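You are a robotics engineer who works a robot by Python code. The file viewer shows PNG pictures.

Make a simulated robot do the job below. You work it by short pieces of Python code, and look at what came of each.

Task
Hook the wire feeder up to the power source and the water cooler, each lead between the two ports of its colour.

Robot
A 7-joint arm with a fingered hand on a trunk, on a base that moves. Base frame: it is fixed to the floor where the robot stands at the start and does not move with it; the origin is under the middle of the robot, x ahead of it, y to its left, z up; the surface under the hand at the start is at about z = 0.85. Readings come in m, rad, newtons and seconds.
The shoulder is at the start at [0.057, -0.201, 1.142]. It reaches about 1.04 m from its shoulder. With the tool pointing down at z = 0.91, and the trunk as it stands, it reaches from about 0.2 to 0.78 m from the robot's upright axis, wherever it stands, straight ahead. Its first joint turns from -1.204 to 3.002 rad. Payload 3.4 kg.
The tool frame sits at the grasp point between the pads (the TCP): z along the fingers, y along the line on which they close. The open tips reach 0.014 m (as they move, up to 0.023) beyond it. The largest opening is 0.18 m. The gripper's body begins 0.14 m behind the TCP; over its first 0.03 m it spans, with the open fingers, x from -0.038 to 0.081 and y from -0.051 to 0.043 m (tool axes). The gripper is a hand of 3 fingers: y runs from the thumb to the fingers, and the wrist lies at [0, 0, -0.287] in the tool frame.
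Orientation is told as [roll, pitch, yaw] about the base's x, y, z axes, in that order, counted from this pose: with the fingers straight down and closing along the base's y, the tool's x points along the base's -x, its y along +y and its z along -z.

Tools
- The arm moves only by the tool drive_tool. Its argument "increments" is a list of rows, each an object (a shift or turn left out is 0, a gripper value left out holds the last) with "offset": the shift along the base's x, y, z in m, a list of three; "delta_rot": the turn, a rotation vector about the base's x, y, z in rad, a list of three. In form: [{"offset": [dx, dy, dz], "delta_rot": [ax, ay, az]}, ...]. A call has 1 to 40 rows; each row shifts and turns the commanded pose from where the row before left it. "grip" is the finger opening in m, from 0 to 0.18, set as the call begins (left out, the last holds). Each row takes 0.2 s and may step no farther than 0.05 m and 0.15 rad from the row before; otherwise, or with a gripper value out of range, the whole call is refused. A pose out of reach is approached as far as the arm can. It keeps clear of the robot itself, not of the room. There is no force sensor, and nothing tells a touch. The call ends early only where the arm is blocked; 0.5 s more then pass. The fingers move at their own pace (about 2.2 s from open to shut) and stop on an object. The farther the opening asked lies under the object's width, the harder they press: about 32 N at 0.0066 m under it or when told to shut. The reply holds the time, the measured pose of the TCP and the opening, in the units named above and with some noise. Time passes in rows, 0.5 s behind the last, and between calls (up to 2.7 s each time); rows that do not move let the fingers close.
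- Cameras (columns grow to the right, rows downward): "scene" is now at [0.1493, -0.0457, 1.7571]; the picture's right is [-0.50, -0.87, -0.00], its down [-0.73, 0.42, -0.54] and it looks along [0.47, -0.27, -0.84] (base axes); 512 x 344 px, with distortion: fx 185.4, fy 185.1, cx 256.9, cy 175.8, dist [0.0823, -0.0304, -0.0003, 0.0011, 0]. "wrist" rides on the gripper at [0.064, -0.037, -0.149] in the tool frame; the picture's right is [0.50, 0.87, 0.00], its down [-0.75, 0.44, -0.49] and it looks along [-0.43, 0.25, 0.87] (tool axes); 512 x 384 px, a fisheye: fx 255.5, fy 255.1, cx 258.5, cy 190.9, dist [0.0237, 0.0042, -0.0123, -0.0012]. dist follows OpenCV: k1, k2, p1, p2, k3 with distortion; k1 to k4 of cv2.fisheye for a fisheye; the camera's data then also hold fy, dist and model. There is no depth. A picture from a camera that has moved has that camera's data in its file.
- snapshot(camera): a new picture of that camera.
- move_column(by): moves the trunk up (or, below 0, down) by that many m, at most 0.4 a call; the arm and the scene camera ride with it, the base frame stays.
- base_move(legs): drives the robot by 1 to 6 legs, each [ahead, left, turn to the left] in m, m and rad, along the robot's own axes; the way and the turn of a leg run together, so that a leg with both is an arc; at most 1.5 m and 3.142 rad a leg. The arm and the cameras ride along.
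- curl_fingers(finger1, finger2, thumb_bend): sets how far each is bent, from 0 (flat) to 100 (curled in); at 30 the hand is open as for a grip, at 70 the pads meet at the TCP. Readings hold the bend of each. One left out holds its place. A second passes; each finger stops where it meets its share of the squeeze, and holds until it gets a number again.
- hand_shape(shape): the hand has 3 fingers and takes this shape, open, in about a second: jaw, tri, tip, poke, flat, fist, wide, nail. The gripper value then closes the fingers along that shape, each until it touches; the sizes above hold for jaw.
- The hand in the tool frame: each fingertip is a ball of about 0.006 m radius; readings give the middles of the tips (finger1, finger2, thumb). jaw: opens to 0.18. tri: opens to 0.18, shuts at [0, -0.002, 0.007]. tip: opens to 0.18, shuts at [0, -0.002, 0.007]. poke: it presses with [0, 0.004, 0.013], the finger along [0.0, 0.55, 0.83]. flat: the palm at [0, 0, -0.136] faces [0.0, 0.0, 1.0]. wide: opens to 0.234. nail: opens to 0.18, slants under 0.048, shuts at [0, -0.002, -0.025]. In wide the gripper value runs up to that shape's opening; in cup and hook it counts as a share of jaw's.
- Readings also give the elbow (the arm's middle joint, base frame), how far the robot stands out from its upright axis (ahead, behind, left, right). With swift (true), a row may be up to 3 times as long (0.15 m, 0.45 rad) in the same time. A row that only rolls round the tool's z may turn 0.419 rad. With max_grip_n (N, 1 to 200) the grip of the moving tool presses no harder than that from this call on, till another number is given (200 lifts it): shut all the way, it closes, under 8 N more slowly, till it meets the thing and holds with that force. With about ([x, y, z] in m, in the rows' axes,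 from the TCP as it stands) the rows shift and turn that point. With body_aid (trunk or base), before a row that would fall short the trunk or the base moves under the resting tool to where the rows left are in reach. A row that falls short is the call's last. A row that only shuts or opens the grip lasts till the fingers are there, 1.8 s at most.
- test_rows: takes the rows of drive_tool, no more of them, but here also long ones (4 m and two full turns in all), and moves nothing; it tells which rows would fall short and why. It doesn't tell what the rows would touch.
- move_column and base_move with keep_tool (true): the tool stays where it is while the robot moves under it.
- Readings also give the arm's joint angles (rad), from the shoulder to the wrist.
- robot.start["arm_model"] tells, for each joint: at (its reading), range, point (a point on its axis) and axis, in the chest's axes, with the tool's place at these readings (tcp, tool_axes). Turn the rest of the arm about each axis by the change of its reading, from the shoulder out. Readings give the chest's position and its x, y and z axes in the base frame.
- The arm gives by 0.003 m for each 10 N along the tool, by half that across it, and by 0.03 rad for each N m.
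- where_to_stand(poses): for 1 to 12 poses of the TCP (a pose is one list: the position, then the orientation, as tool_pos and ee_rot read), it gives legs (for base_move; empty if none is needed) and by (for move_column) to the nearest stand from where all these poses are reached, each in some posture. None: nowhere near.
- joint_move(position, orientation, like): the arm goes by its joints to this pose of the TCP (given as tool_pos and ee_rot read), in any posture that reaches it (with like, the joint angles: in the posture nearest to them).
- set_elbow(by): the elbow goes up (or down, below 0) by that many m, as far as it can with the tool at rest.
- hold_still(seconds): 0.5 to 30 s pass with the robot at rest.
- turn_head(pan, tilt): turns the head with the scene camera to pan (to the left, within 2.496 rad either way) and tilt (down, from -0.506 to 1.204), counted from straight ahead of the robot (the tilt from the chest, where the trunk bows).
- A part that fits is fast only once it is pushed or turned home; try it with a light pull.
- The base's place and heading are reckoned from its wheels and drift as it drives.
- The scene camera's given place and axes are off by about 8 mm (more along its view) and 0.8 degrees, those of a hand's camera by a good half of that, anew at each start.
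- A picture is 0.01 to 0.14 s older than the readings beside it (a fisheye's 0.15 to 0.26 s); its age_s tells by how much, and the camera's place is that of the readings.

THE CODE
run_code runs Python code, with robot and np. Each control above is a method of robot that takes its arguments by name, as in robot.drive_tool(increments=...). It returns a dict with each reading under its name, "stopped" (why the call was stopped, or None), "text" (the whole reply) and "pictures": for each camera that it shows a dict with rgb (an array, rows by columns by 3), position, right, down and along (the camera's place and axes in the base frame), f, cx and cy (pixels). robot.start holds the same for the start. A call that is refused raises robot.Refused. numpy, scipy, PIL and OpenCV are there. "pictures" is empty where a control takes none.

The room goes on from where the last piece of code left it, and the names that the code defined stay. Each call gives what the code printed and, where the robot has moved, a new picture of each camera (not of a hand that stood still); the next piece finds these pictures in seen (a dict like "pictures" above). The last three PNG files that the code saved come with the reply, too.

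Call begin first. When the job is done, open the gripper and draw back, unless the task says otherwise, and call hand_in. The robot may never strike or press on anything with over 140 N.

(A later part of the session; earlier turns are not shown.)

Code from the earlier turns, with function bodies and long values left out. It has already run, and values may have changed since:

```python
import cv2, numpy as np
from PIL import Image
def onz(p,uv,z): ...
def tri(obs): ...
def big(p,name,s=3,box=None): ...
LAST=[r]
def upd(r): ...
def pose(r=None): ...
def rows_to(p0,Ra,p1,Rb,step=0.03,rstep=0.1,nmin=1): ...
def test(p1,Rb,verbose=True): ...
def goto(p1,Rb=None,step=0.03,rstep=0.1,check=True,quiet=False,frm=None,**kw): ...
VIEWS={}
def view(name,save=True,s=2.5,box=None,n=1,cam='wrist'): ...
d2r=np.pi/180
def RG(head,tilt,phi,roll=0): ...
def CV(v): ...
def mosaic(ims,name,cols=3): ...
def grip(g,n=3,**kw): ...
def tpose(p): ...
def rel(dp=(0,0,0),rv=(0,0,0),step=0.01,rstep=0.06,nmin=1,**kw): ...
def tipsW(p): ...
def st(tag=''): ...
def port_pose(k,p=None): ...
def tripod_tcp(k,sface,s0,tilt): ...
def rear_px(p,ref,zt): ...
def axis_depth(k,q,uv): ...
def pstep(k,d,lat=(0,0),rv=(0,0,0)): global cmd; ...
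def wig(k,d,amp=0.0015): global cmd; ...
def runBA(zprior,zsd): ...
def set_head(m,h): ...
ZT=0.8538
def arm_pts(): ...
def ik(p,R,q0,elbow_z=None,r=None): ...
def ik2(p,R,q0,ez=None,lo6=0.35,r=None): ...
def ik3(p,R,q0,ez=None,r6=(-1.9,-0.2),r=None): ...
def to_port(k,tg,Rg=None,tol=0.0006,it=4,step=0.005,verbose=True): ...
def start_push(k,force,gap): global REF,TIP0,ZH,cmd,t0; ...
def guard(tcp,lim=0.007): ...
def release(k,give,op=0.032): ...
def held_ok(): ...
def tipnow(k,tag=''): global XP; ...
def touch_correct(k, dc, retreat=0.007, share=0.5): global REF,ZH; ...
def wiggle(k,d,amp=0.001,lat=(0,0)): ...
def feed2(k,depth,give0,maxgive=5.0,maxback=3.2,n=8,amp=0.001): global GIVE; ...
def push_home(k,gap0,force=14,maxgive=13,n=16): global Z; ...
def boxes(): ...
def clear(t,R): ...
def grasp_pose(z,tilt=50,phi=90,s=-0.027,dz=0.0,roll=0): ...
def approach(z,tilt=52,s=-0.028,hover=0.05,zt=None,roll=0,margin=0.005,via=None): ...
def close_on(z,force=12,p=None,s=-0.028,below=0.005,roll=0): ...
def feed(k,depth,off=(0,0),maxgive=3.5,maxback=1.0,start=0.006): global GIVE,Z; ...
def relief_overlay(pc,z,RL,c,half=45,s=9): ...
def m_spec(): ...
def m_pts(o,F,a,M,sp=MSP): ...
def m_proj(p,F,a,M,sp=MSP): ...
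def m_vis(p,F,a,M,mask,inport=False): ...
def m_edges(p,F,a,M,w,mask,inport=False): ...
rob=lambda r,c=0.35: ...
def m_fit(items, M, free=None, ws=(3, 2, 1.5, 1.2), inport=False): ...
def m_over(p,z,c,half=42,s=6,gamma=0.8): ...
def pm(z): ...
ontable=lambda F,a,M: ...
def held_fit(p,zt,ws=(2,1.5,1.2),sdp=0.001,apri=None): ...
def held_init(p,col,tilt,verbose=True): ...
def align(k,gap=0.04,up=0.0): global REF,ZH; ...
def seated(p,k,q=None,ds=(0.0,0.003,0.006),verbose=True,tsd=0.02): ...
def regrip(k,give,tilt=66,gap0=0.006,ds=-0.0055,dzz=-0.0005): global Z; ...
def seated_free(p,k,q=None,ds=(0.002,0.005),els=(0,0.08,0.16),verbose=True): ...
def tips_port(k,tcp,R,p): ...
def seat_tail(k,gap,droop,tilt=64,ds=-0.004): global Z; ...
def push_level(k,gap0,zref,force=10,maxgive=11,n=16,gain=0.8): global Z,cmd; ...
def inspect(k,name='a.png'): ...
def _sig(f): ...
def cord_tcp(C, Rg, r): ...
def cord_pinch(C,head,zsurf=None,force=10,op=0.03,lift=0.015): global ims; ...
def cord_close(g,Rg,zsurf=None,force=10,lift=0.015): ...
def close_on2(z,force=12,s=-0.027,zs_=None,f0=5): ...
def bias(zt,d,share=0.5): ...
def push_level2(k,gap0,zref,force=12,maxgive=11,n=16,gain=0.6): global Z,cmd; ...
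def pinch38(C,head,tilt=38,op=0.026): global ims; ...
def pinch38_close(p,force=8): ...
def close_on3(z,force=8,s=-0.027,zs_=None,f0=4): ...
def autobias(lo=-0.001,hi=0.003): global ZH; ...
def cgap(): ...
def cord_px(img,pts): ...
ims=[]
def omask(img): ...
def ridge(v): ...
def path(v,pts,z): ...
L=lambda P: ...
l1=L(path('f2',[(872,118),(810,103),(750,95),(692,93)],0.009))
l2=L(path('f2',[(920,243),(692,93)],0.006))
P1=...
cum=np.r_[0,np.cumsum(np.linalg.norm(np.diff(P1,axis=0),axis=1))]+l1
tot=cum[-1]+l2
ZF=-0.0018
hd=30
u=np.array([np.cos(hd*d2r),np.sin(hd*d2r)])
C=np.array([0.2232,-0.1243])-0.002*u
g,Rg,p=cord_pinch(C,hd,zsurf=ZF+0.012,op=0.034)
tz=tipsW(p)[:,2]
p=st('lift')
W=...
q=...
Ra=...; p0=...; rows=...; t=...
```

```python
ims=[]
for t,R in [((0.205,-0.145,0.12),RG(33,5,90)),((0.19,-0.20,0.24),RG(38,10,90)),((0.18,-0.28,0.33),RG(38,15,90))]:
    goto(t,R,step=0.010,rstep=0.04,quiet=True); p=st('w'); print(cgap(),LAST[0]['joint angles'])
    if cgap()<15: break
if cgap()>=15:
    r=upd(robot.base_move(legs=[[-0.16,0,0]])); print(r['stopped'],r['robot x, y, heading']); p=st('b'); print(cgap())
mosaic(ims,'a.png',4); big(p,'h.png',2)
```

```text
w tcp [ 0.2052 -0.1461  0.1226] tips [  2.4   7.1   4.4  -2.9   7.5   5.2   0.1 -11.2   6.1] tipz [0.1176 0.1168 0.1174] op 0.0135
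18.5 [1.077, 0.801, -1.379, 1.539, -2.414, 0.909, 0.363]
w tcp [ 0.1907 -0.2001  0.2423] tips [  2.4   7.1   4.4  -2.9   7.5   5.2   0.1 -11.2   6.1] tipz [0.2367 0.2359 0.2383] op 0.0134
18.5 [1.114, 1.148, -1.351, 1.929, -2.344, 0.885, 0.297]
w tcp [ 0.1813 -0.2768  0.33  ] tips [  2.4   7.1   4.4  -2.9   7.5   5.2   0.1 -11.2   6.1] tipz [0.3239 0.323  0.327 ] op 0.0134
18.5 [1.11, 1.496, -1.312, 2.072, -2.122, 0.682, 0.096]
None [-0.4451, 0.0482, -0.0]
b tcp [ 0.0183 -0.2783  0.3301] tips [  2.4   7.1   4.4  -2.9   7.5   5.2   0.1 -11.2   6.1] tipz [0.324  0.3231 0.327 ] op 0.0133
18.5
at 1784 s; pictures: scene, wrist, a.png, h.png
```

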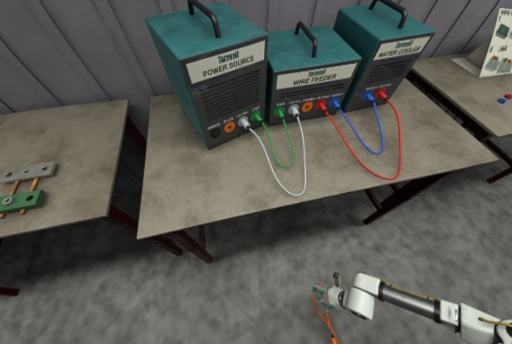

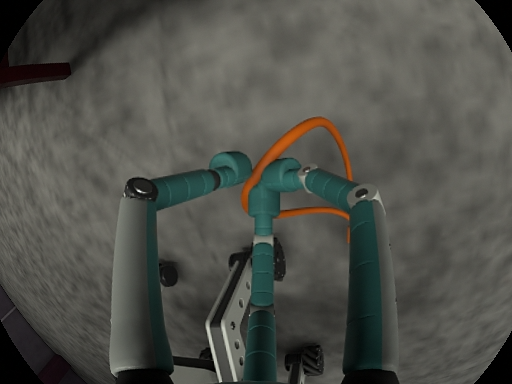

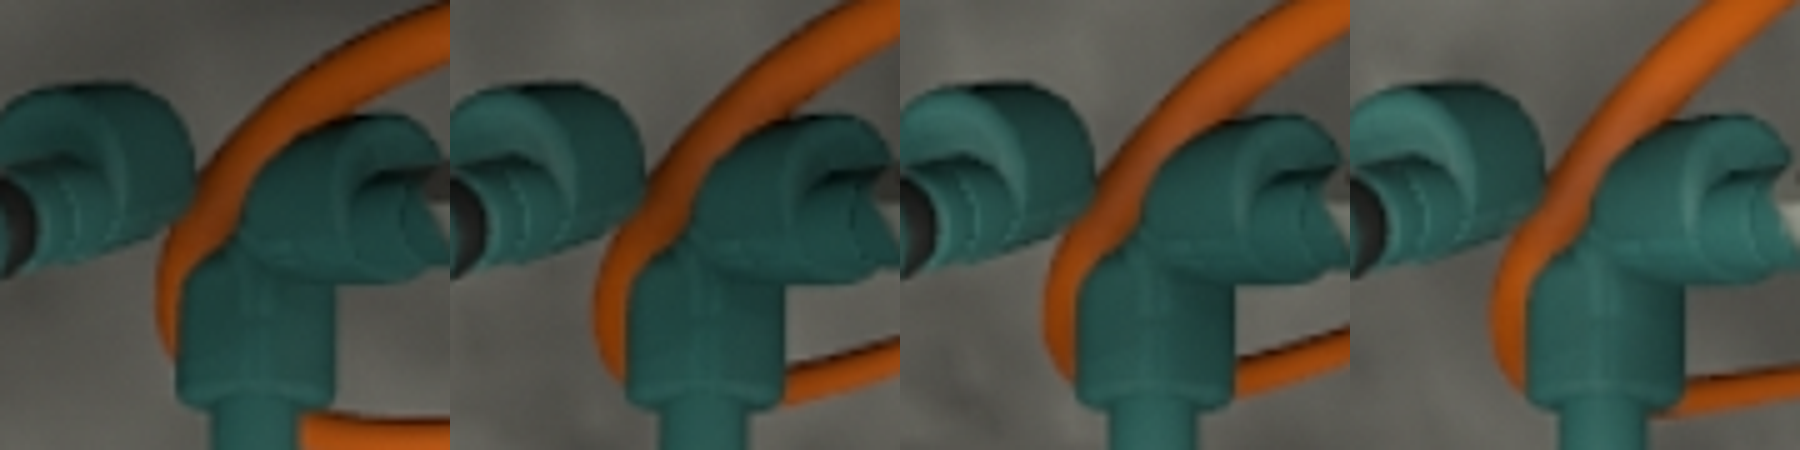

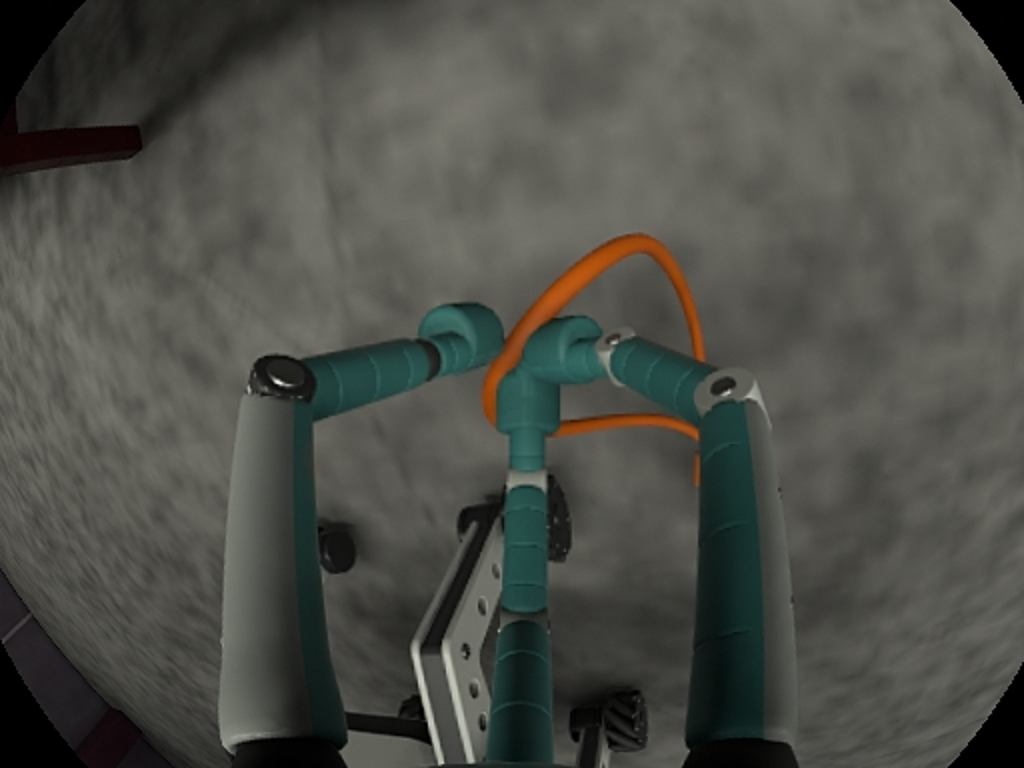

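```python
ims=[]
goto([0.0,-0.39,0.39],RG(30,15,90),step=0.010,rstep=0.04,quiet=True); st('w'); print(LAST[0]['joint angles'])
for by in (0.11,0.10):
    r=upd(robot.move_column(by=by)); print(r['stopped'],r['tool_pos'],r['trunk travel left (down, up)'],r['joint angles']); p=st('c'); print(cgap())
upd(robot.hold_still(seconds=8)); p=st('wait'); print(cgap())
upd(robot.turn_head(pan=-0.7,tilt=1.1))
mosaic(ims,'a.png',4); big(view('S',False,cam='scene'),'h.png',2.5)
```

```text
w tcp [-0.0003 -0.3927  0.39  ] tips [  2.4   7.1   4.4  -2.9   7.5   5.2   0.1 -11.2   6.1] tipz [0.3839 0.383  0.3871] op 0.0133
[1.049, 1.81, -1.332, 2.012, -1.66, 0.447, -0.288]
None [-0.0013, -0.3935, 0.4986] [-0.11, 0.433] [0.536, 1.691, -0.946, 1.897, -1.635, 0.559, -0.276]
c tcp [ 0.0011 -0.3928  0.4991] tips [  2.4   7.1   4.4  -2.9   7.5   5.2   0.1 -11.2   6.1] tipz [0.493  0.4921 0.4961] op 0.0133
18.5
None [-0.0016, -0.3919, 0.5977] [-0.21, 0.333] [0.391, 1.562, -0.836, 1.787, -1.641, 0.714, -0.316]
c tcp [-0.001  -0.3936  0.5996] tips [  2.4   7.1   4.4  -2.9   7.5   5.2   0.1 -11.2   6.1] tipz [0.5935 0.5926 0.5966] op 0.0132
18.5
wait tcp [-0.001  -0.3936  0.5998] tips [  2.4   7.1   4.4  -2.9   7.5   5.2   0.1 -11.2   6.1] tipz [0.5937 0.5928 0.5968] op 0.0132
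18.5
at 1810 s; pictures: scene, wrist, a.png, h.png
```

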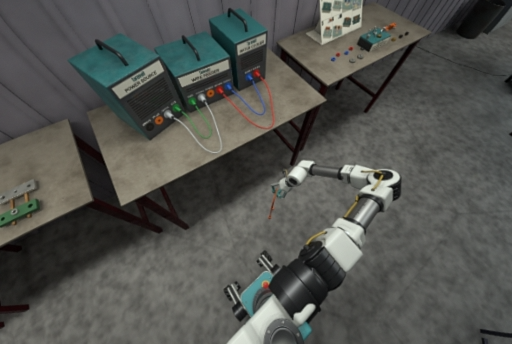

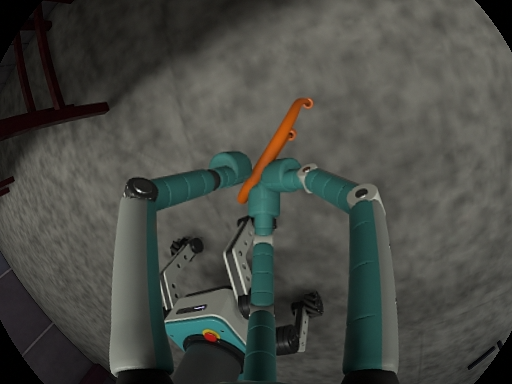

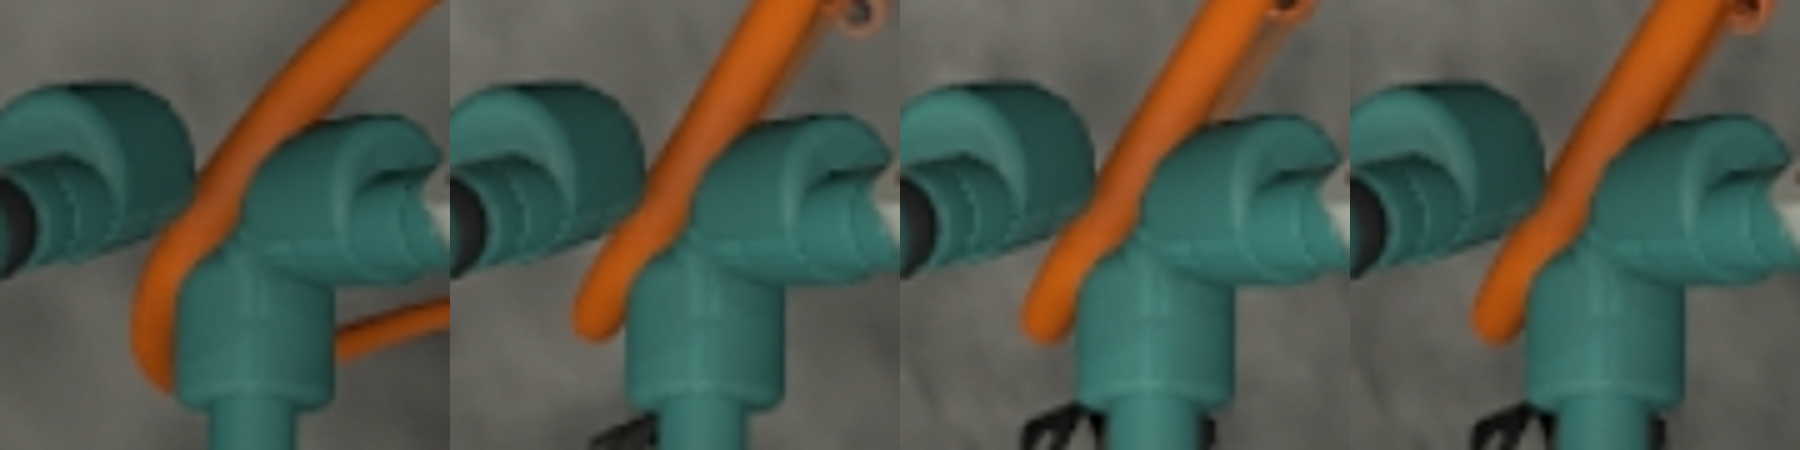

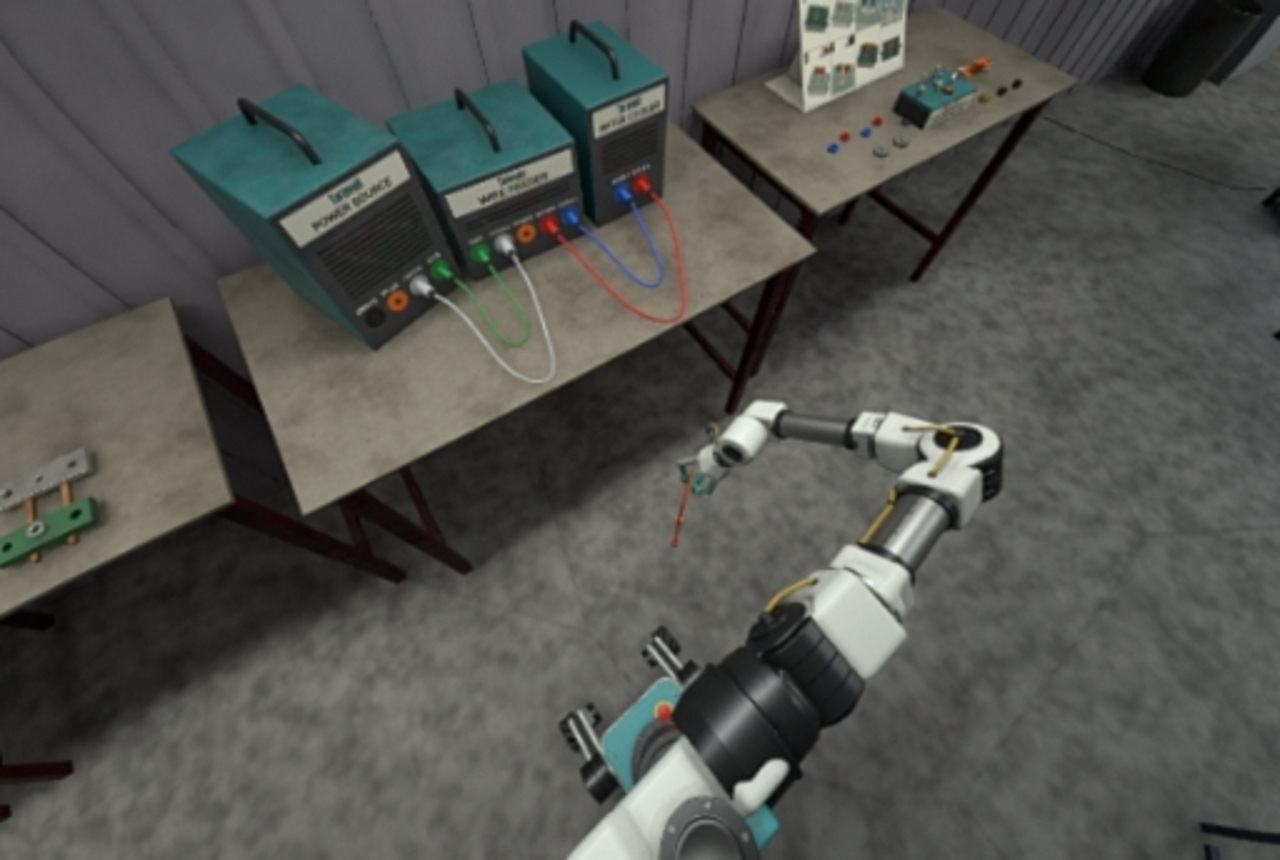

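```python
ims=[]
for by in (0.14,0.14):
    r=upd(robot.move_column(by=by)); print(r['stopped'],r['tool_pos'],r['trunk travel left (down, up)'],r['joint angles'],r['chest position'])
p=st('c'); print(cgap())
goto([0.08,-0.30,1.15],RG(35,30,90),step=0.014,rstep=0.04); p=st('w'); print(cgap(),LAST[0]['elbow'])
if cgap()>16:
    goto([0.12,-0.12,1.47],RG(45,42,90),step=0.014,rstep=0.04); p=st('w'); print(cgap(),LAST[0]['elbow'],LAST[0]['stands out'])
upd(robot.turn_head(pan=-0.2,tilt=0.9))
mosaic(ims,'a.png',4); big(view('S',False,cam='scene'),'h.png',2.5)
```

```text
None [-0.0006, -0.3931, 0.737] [-0.35, 0.193] [0.244, 1.422, -0.684, 1.682, -1.698, 0.878, -0.347] [-0.4284, 0.041, 1.2445]
None [-0.0001, -0.3923, 0.879] [-0.49, 0.053] [0.218, 1.389, -0.658, 1.662, -1.717, 0.911, -0.353] [-0.439, 0.04, 1.384]
c tcp [-0.0007 -0.3943  0.8796] tips [  2.4   7.1   4.4  -2.9   7.5   5.2   0.1 -11.2   6.1] tipz [0.8736 0.8727 0.8766] op 0.013
18.5
at [ 0.0805 -0.3008  1.1509] err mm [ 0.5 -0.8  0.9] rot err [-0.002 -0.003 -0.009] q [0.56, 1.398, -0.415, 1.864, -1.553, 1.248, -0.248]
w tcp [ 0.0808 -0.3005  1.1511] tips [  2.4   7.1   4.4  -2.9   7.5   5.2   0.1 -11.2   6.1] tipz [1.1438 1.1429 1.1514] op 0.0129
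18.5 [-0.3536, -0.5282, 1.3328]
at [ 0.1215 -0.1203  1.4678] err mm [ 1.5 -0.3 -2.2] rot err [ 0.005 -0.003  0.006] q [1.484, 0.813, -0.56, 1.635, -1.583, 1.78, -0.009]
w tcp [ 0.1211 -0.1204  1.4674] tips [  2.2   7.3   3.1  -2.9   7.5   5.2   0.1 -11.2   6.1] tipz [1.4602 1.4585 1.4705] op 0.0126
18.599999999999998 [-0.1402, -0.4201, 1.3973] [0.581, 0.289, 0.263, 0.561]
at 1838 s; pictures: scene, wrist, a.png, h.png
```

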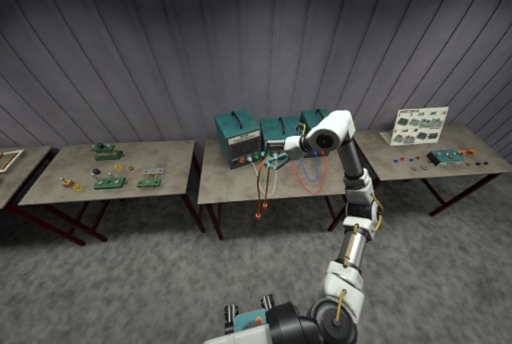

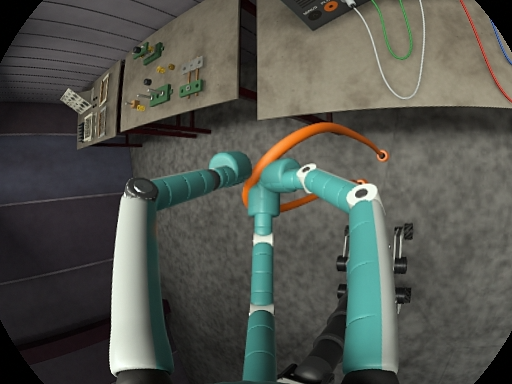

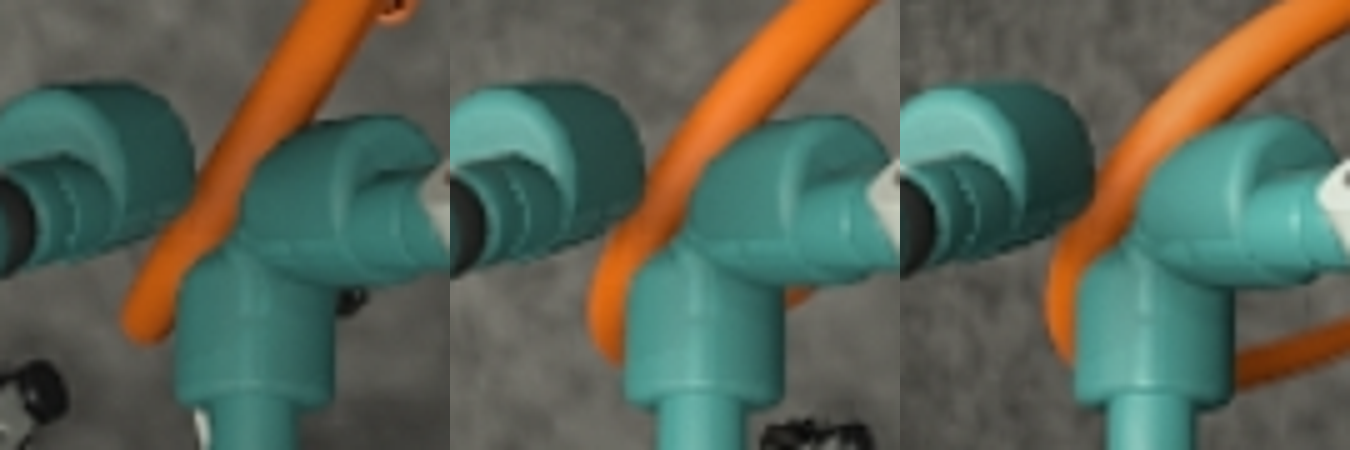

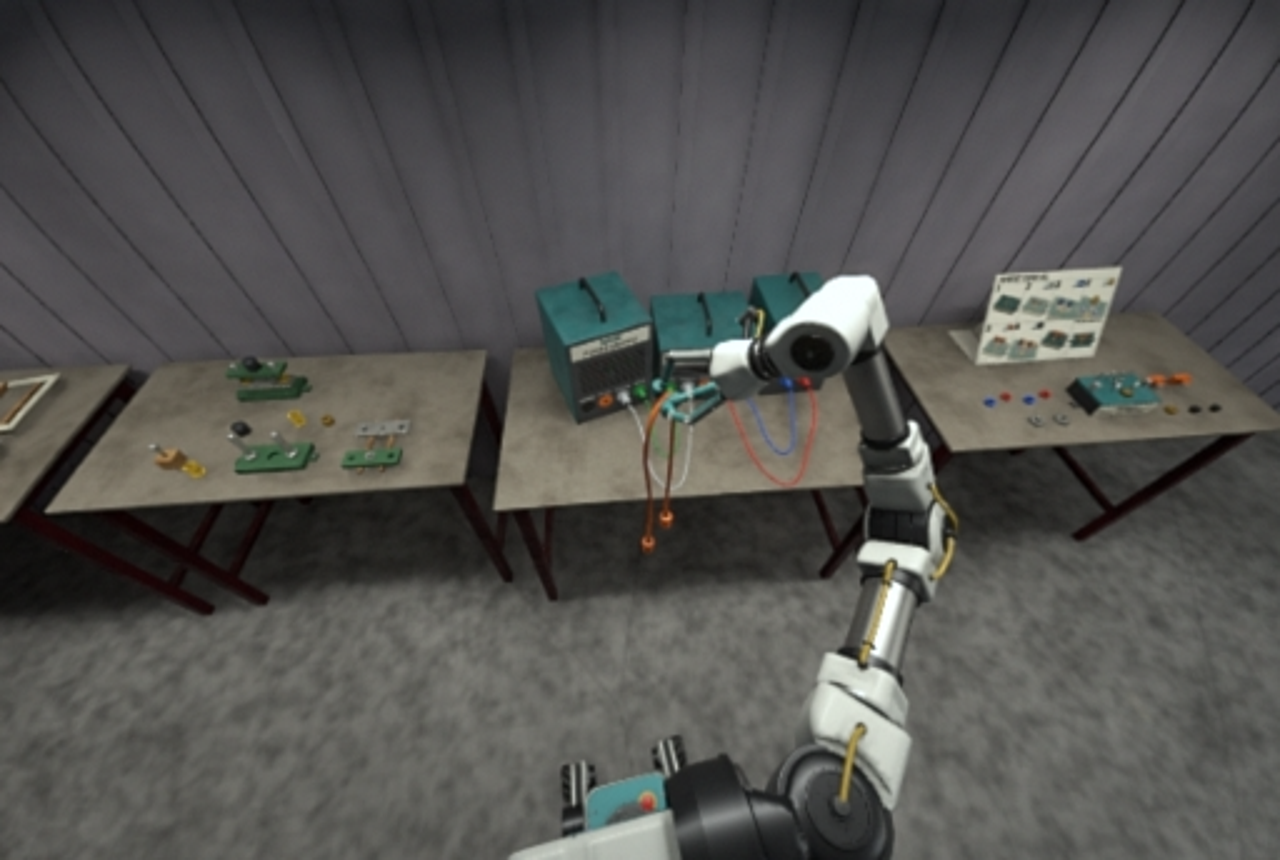

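```python
st()
```

```text
 tcp [ 0.1213 -0.1203  1.4676] tips [  2.2   7.3   3.1  -2.9   7.5   5.2   0.1 -11.2   6.1] tipz [1.4604 1.4587 1.4707] op 0.0126
at 1843 s; pictures: scene, wrist
```

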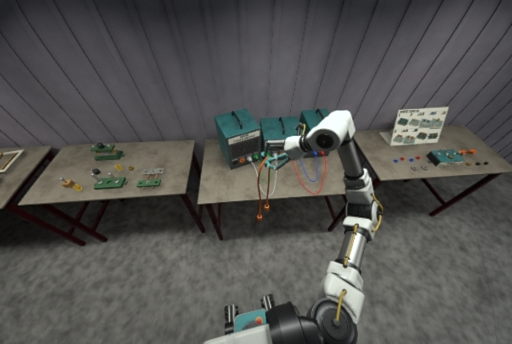

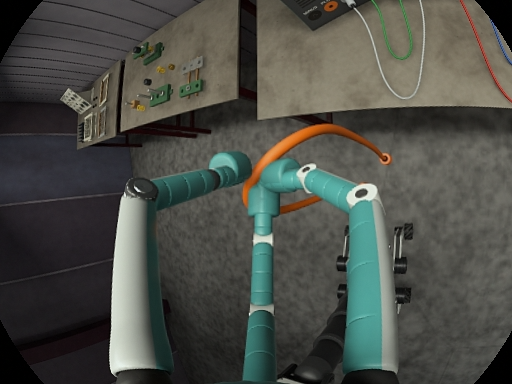

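```python
ims=[]
print(test([0.121,-0.04,1.467],RG(45,42,90)))
goto([0.121,-0.04,1.467],RG(45,42,90),step=0.008); print(cgap())
r=upd(robot.base_move(legs=[[0.16,0,0]])); print(r['stopped'],cgap())
r=upd(robot.base_move(legs=[[0.165,0,0]])); print(r['stopped'],cgap())
print(r['text'])
upd(robot.hold_still(seconds=3))
p=view('S',False,cam='scene'); big(p,'a.png',3,(140,60,400,260))
```

```text
True
at [ 0.1197 -0.0392  1.4672] err mm [-1.3  0.8  0.2] rot err [-0.003  0.001  0.005] q [1.522, 0.688, -0.644, 1.689, -1.648, 1.747, 0.143]
18.599999999999998
None 18.5
None 18.5
time: 1854.7
tool_pos: [0.4453, -0.0408, 1.4678]
ee_rot: [-0.731, 0.001, 2.361]
opening: 0.0122
shape: tri
bend: [71.0, 70.0, 67.0]
fingertips: [[0.0024, 0.0071, 0.0036], [-0.0029, 0.0075, 0.0052], [0.0001, -0.0112, 0.0061]]
joint angles: [1.522, 0.688, -0.642, 1.689, -1.648, 1.747, 0.145]
elbow: [0.2172, -0.3829, 1.4116]
trunk travel left (down, up): [-0.508, 0.035]
robot x, y, heading: [-0.1156, 0.0486, -0.002]
stands out: [0.579, 0.284, 0.263, 0.523]
chest position: [-0.1109, 0.0422, 1.4007]
chest axes: [[1.0, -0.0003, -0.003], [0.0003, 1.0, 0.0045], [0.003, -0.0045, 1.0]]
head pan, tilt: [-0.201, 0.899]
at 1859 s; pictures: scene, wrist, a.png
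```

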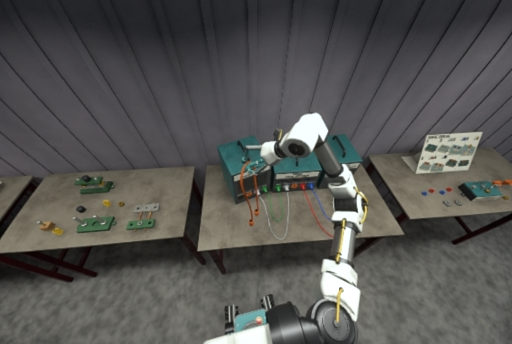

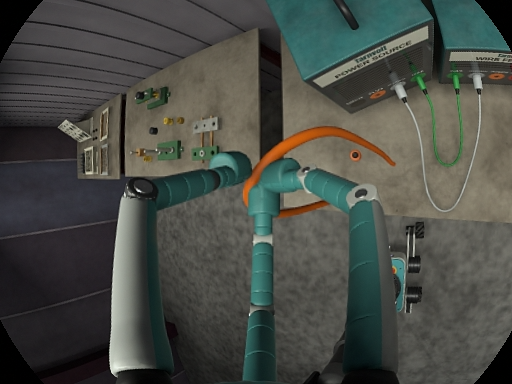

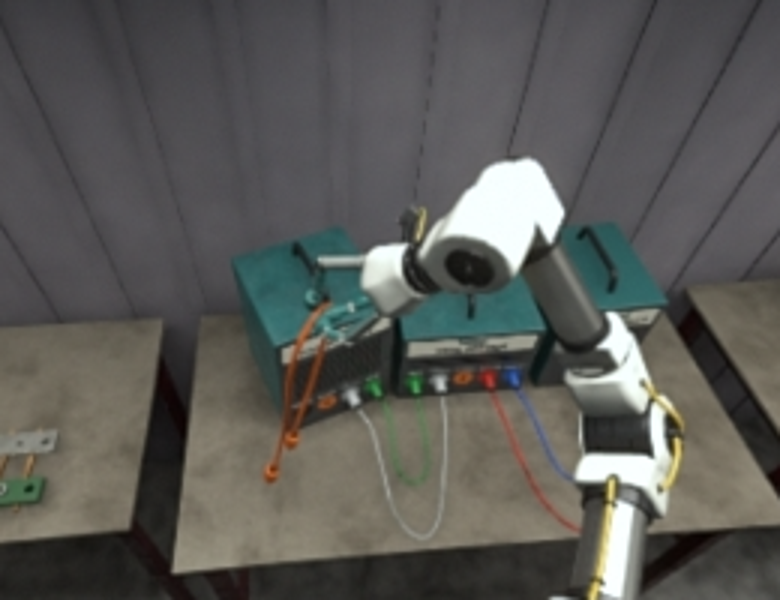

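```python
upd(robot.hold_still(seconds=5))
w=view('w',False,n=1); s=view('S',False,cam='scene',n=1)
big(w,'a.png',3,(200,80,460,260)); big(s,'b.png',6,(200,130,320,240))
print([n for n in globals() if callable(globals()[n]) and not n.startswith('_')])
```

```text
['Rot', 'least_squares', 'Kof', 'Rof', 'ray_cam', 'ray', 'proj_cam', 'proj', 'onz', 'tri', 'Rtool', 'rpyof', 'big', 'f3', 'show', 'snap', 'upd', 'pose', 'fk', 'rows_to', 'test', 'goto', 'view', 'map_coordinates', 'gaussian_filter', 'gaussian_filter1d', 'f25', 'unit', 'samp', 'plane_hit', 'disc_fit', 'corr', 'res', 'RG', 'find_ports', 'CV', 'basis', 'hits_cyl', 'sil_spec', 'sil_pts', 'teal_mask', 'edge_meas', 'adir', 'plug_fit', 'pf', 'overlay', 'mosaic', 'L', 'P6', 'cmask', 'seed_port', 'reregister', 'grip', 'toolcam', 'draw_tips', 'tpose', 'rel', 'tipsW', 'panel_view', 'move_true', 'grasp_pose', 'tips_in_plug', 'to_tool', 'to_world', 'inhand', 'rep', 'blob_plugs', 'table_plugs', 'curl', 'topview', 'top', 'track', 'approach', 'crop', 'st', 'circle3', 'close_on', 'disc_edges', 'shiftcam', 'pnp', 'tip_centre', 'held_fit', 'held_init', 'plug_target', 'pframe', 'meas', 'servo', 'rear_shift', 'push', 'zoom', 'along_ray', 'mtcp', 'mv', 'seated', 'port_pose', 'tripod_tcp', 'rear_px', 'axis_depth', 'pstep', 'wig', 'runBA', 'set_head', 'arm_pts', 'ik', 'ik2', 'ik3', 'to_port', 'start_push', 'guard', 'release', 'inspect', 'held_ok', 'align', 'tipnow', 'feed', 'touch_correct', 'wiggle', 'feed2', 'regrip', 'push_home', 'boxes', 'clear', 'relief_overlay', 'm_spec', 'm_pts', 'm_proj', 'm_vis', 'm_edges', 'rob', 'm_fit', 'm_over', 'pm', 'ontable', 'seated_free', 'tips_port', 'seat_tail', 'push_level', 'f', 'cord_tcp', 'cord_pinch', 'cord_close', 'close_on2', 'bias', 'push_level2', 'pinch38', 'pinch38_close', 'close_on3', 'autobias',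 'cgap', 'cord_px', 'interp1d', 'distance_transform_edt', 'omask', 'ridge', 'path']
at 1871 s; pictures: scene, wrist, a.png, b.png
```

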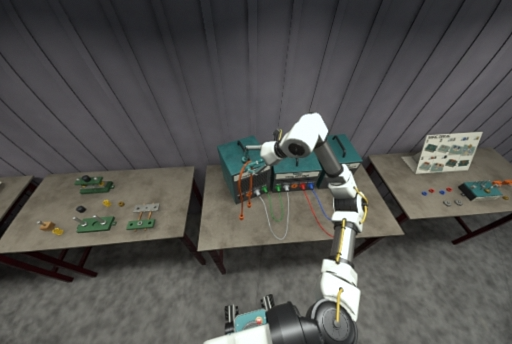

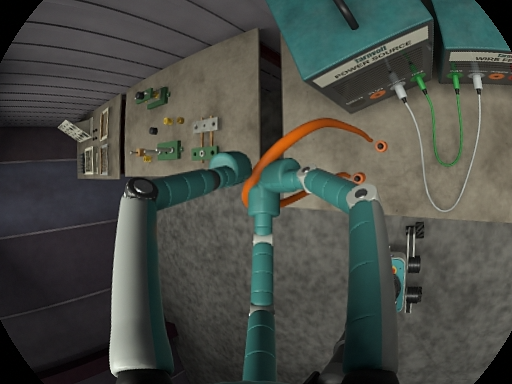

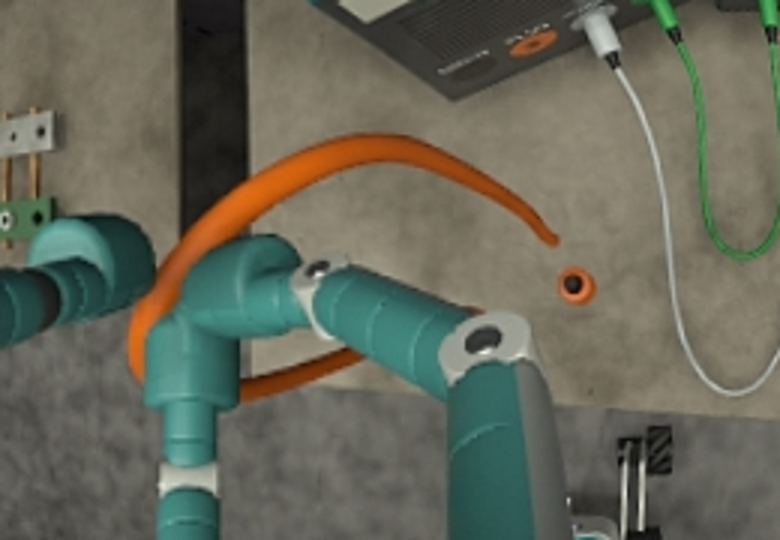

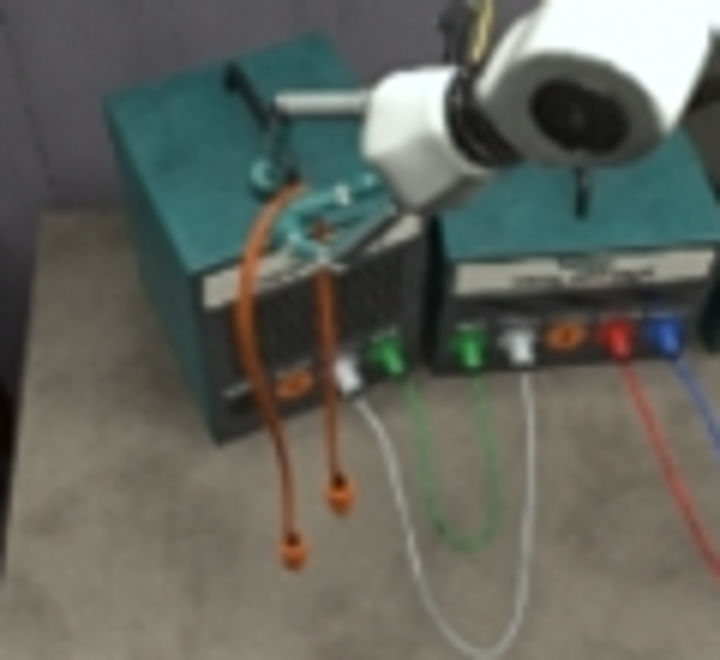

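```python
print(test([0.55,0.10,1.44],RG(48,40,90)))
print(clear(np.array([0.55,0.10,1.37]),RG(48,40,90)))
goto([0.54,0.105,1.44],RG(48,40,90),step=0.005); print(cgap())
upd(robot.hold_still(seconds=30)); upd(robot.hold_still(seconds=15))
L=[]
for i in range(4):
    w=view('w',False,n=1); L.append(w['rgb'][80:260,230:450])
Image.fromarray(cv2.resize(np.vstack([np.hstack(L[:2]),np.hstack(L[2:])]),None,fx=2,fy=2,interpolation=cv2.INTER_CUBIC)).save('a.png')
s=view('S',False,cam='scene',n=1); big(s,'b.png',5,(170,110,320,250)); print(cgap())
```

```text
True
(np.float64(0.162), ('ps', 5))
at [0.5405 0.1031 1.4399] err mm [ 0.5 -1.9 -0.1] rot err [ 0.002 -0.005 -0.003] q [1.59, 0.354, -0.819, 1.342, -1.822, 1.607, 0.058]
18.599999999999998
18.599999999999998
at 1930 s; pictures: scene, wrist, a.png, b.png
```

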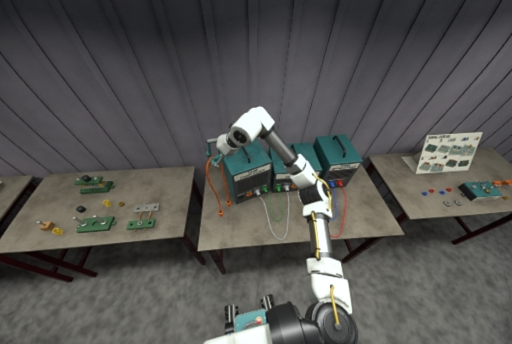

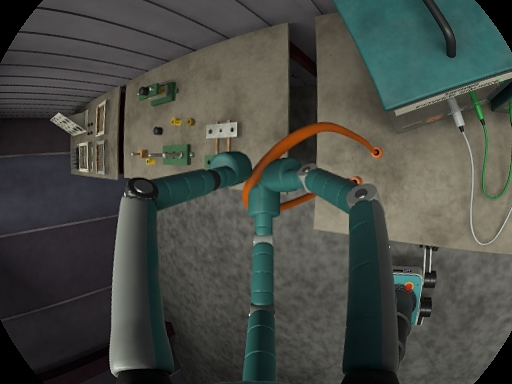

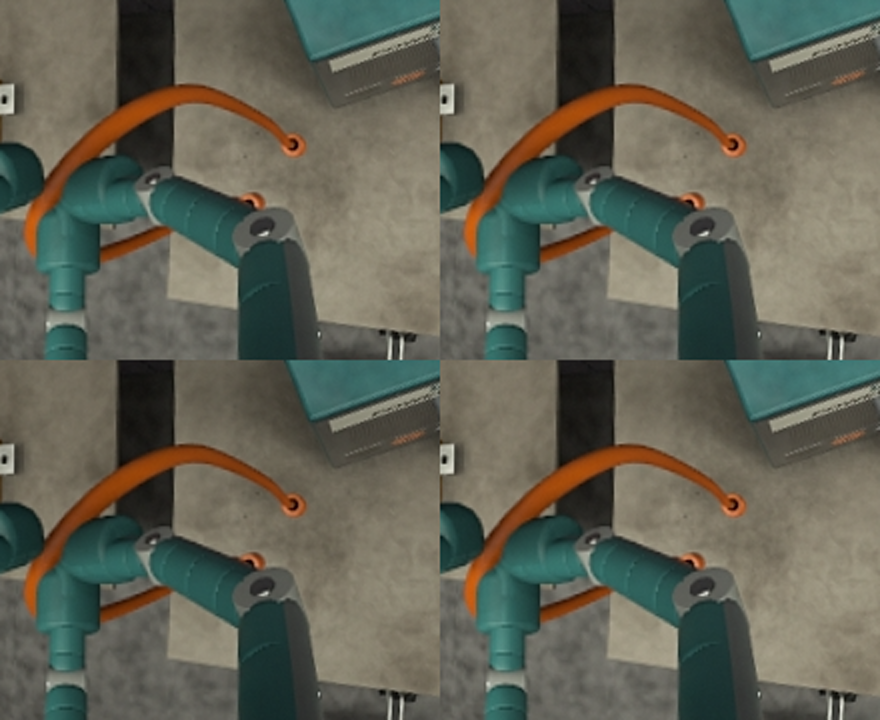

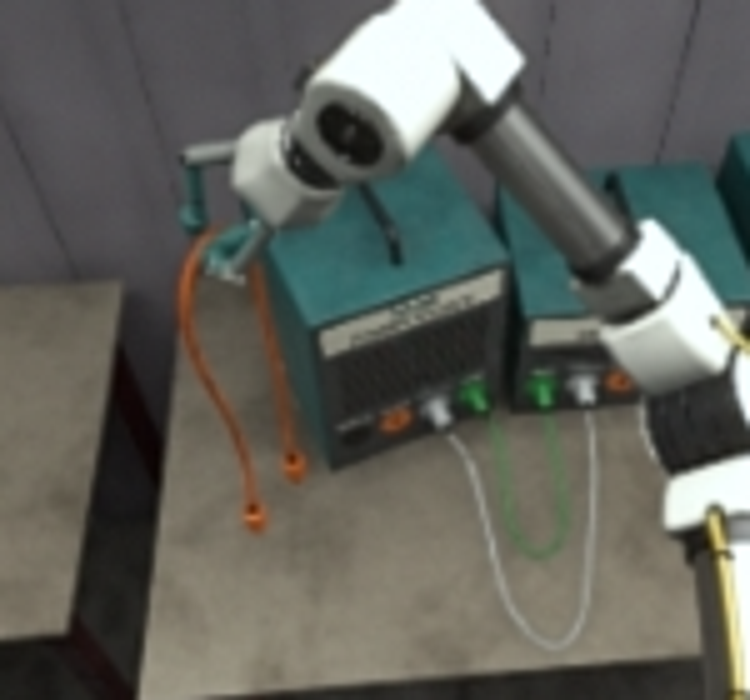

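```python
w=CV(VIEWS['w']); s=CV(VIEWS['S'])
A=tri([(w,(230+293/2,80+145/2)),(s,(170+294/5,110+465/5))]); print(A)
B=tri([(w,(230+251/2,80+203/2)),(s,(170+254/5,110+517/5))]); print(B)
print(np.round(onz(s,(170+333/5,110+467/5),ZT),3), 'PS corner')
```

```text
(array([0.5756, 0.0848, 0.96  ]), [array([-1. , -0.1]), array([ 0.4, -0. ])])
(array([0.5093, 0.1414, 0.9639]), [array([-1.2, -0.1]), array([0.5, 0. ])])
[0.624 0.039 0.854] PS corner
at 1930 s; pictures: none, as the robot has not moved
```

```python
hd=55; u=np.array([np.cos(hd*d2r),np.sin(hd*d2r),0])
P0=np.array([0.555,0.12,1.385])
tipc=np.array([0.557,0.13,ZT]); slv=tipc-0.069*u+[0,0,0.013]
WP=[(P0,RG(52,40,90)),(P0+[0,0,-0.017]-0.01*u,RG(52,40,90)),(P0+[0,0,-0.026]-0.05*u,RG(53,38,90)),(P0+[0,0,-0.048]-0.10*u,RG(54,36,90))]
for th,R_,tl in [(12,0.447,33),(22,0.443,30),(35,0.438,25),(48,0.434,20),(60,0.431,15),(72,0.43,10),(80,0.43,6),(85,0.43,4)]:
    WP.append((slv+R_*(np.cos(th*d2r)*np.array([0,0,1])-np.sin(th*d2r)*u),RG(hd,tl,90)))
rows=[];pa,Ra=pose()
for p_,R_ in WP:
    print(np.round(p_,3)); rows+=rows_to(pa,Ra,p_,R_,0.05,0.14); pa,Ra=p_,R_
print(len(rows),robot.test_rows(increments=rows)['text'])
for c in [(0.555,0.05),(0.57,0.07)]:
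    print(clear(np.array([c[0],c[1],ZT+0.012]),RG(55,52,90)))
```

```text
[0.555 0.12  1.385]
[0.549 0.112 1.368]
[0.526 0.079 1.359]
[0.498 0.038 1.337]
[ 0.464 -0.003  1.304]
[ 0.422 -0.062  1.278]
[ 0.373 -0.132  1.226]
[ 0.332 -0.191  1.157]
[ 0.303 -0.232  1.082]
[ 0.283 -0.262  1.   ]
[ 0.275 -0.273  0.941]
[ 0.272 -0.277  0.904]
21 every row is in reach
fingertips at the last pose, as now bent (base frame): [[0.271, -0.284, 0.899], [0.266, -0.281, 0.899], [0.279, -0.268, 0.899]]
(np.float64(0.011), ('table', 5))
(np.float64(0.011), ('table', 5))
at 1930 s; pictures: scene, wrist
```

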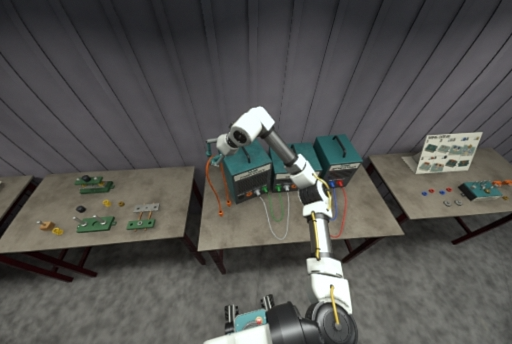

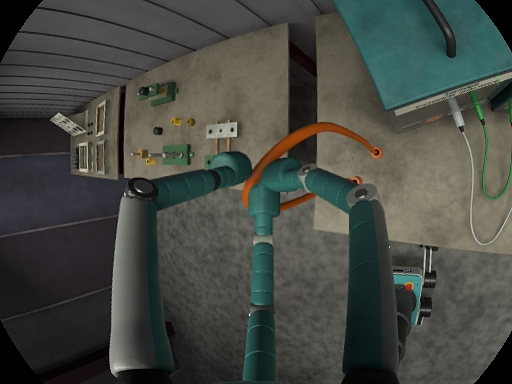

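```python
L=[]
goto(*WP[0],step=0.003,quiet=True); upd(robot.hold_still(seconds=6))
for i in (1,2,3,4):
    goto(*WP[i],step=0.004,rstep=0.02,quiet=True)
    s=view('S',False,cam='scene'); L.append(s['rgb'][125:255,185:295]); print(i,cgap(),LAST[0]['joint angles'])
Image.fromarray(cv2.resize(np.hstack(L),None,fx=3.5,fy=3.5,interpolation=cv2.INTER_CUBIC)).save('a.png')
```

```text
1 18.599999999999998 [1.452, 0.367, -0.822, 1.377, -1.84, 1.534, -0.038]
2 18.599999999999998 [1.422, 0.454, -0.81, 1.482, -1.805, 1.569, -0.03]
3 18.599999999999998 [1.368, 0.555, -0.794, 1.581, -1.745, 1.606, -0.047]
4 19.400000000000002 [1.299, 0.663, -0.787, 1.702, -1.712, 1.62, -0.056]
at 1956 s; pictures: scene, wrist, a.png
```

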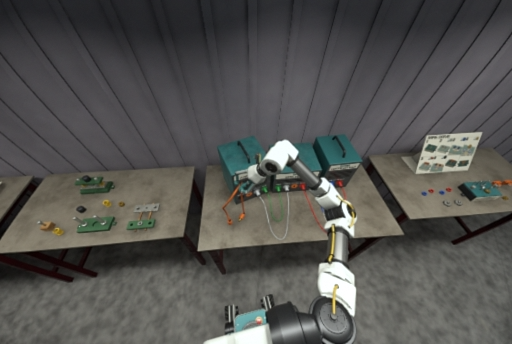

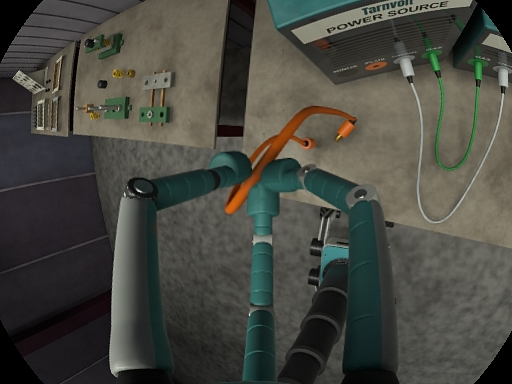

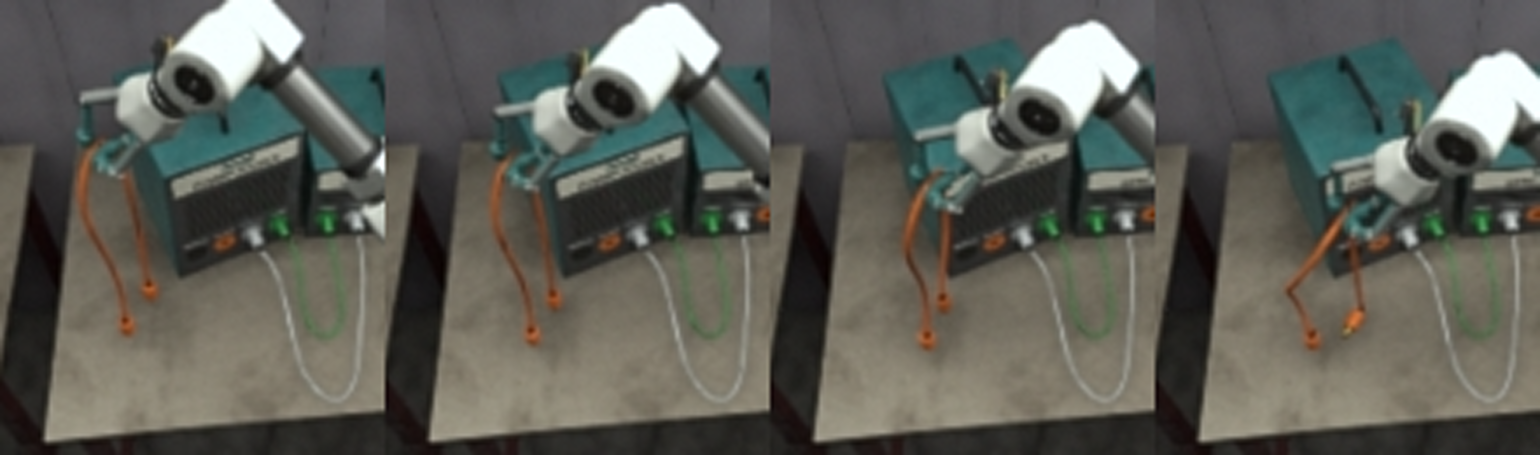

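```python
L=[]
goto([0.50,0.04,1.37],RG(53,38,90),step=0.005,rstep=0.02,quiet=True); print(cgap())
goto([0.53,0.085,1.40],RG(52,40,90),step=0.004,rstep=0.02,quiet=True); print(cgap())
goto([0.555,0.12,1.40],RG(52,40,90),step=0.003,rstep=0.02,quiet=True); print(cgap())
upd(robot.hold_still(seconds=15))
w=view('w',False,n=1); s=view('S',False,cam='scene',n=1)
big(w,'a.png',3,(200,80,460,260)); big(s,'b.png',6,(185,130,305,240))
```

```text
19.400000000000002
17.6
17.6
at 1985 s; pictures: scene, wrist, a.png, b.png
```

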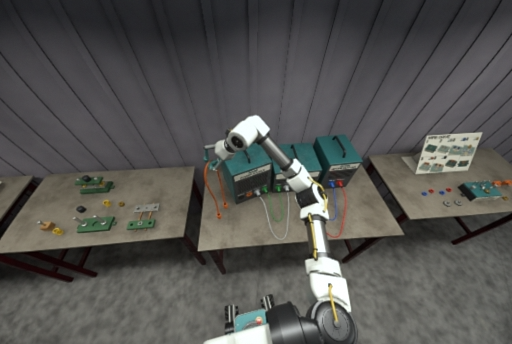

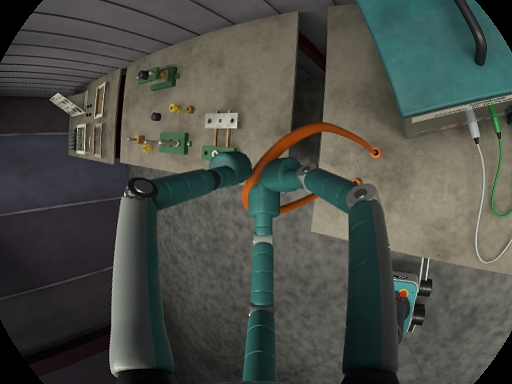

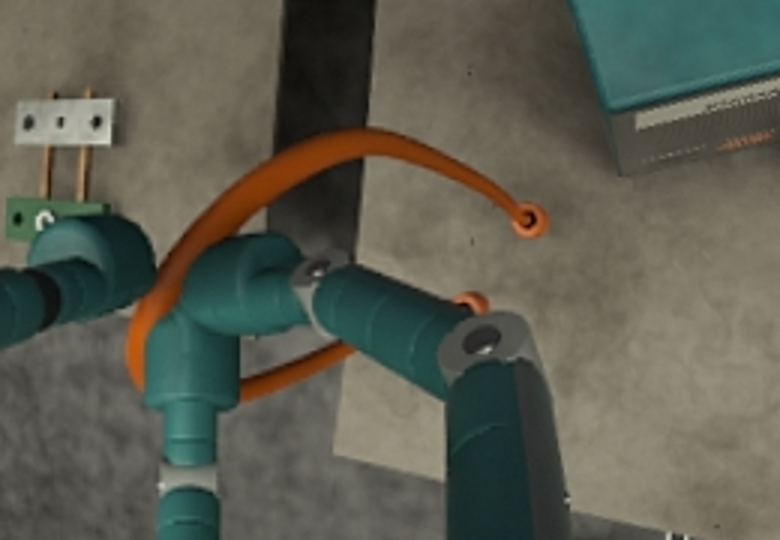

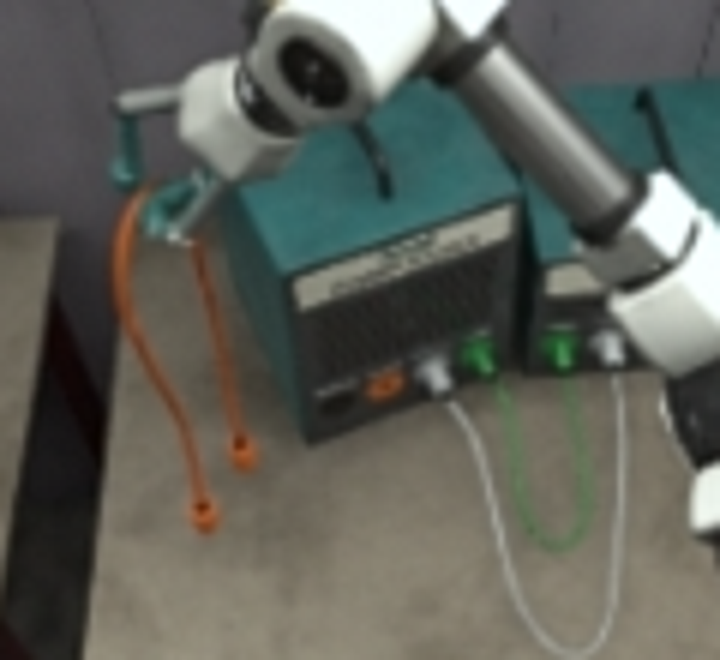

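```python
w=CV(VIEWS['w']); s=CV(VIEWS['S'])
print(tri([(w,(200+530/3,80+220/3)),(s,(185+243/6,130+452/6))]),tri([(w,(200+471/3,80+308/3)),(s,(185+205/6,130+514/6))]))
S0=np.array([0.615,0.195,0.0]); Rl=RG(53,40,90)
print(test(S0+[0,0,1.385],Rl),test(S0+[0,0,1.36],Rl))
goto(S0+[0,0,1.385],Rl,step=0.003,rstep=0.02); upd(robot.hold_still(seconds=10))
L=[];W=[]
for d,z_ in [(0.0,1.372),(0.04,1.366),(0.08,1.360),(0.12,1.353),(0.15,1.344)]:
    goto(S0-u*d+[0,0,z_],Rl,step=0.004,rstep=0.02,quiet=True)
    s=view('S',False,cam='scene'); L.append(s['rgb'][165:235,195:255]); w=view('w',False); W.append(w['rgb'][100:240,310:430]); print(d,cgap(),pose()[0])
Image.fromarray(np.vstack([cv2.resize(np.hstack(L),None,fx=5,fy=5,interpolation=cv2.INTER_CUBIC),cv2.resize(np.hstack(W),None,fx=2.5,fy=2.5,interpolation=cv2.INTER_CUBIC)])).save('a.png')
```

```text
(array([0.5887, 0.1086, 0.9168]), [array([-2.1, -0.2]), array([ 0.8, -0. ])]) (array([0.5175, 0.1556, 0.9238]), [array([-2. , -0.3]), array([0.8, 0. ])])
True True
at [0.6167 0.1928 1.383 ] err mm [ 1.7 -2.2 -2. ] rot err [-0.     0.005 -0.005] q [1.583, 0.119, -0.88, 0.941, -1.873, 1.438, -0.19]
0.0 17.2 [0.6157 0.1955 1.3697]
0.04 17.15 [0.5934 0.1631 1.368 ]
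0.08 17.45 [0.5688 0.1281 1.3611]
0.12 18.65 [0.5459 0.0972 1.3523]
0.15 18.65 [0.5287 0.074  1.3447]
at 2023 s; pictures: scene, wrist, a.png
```

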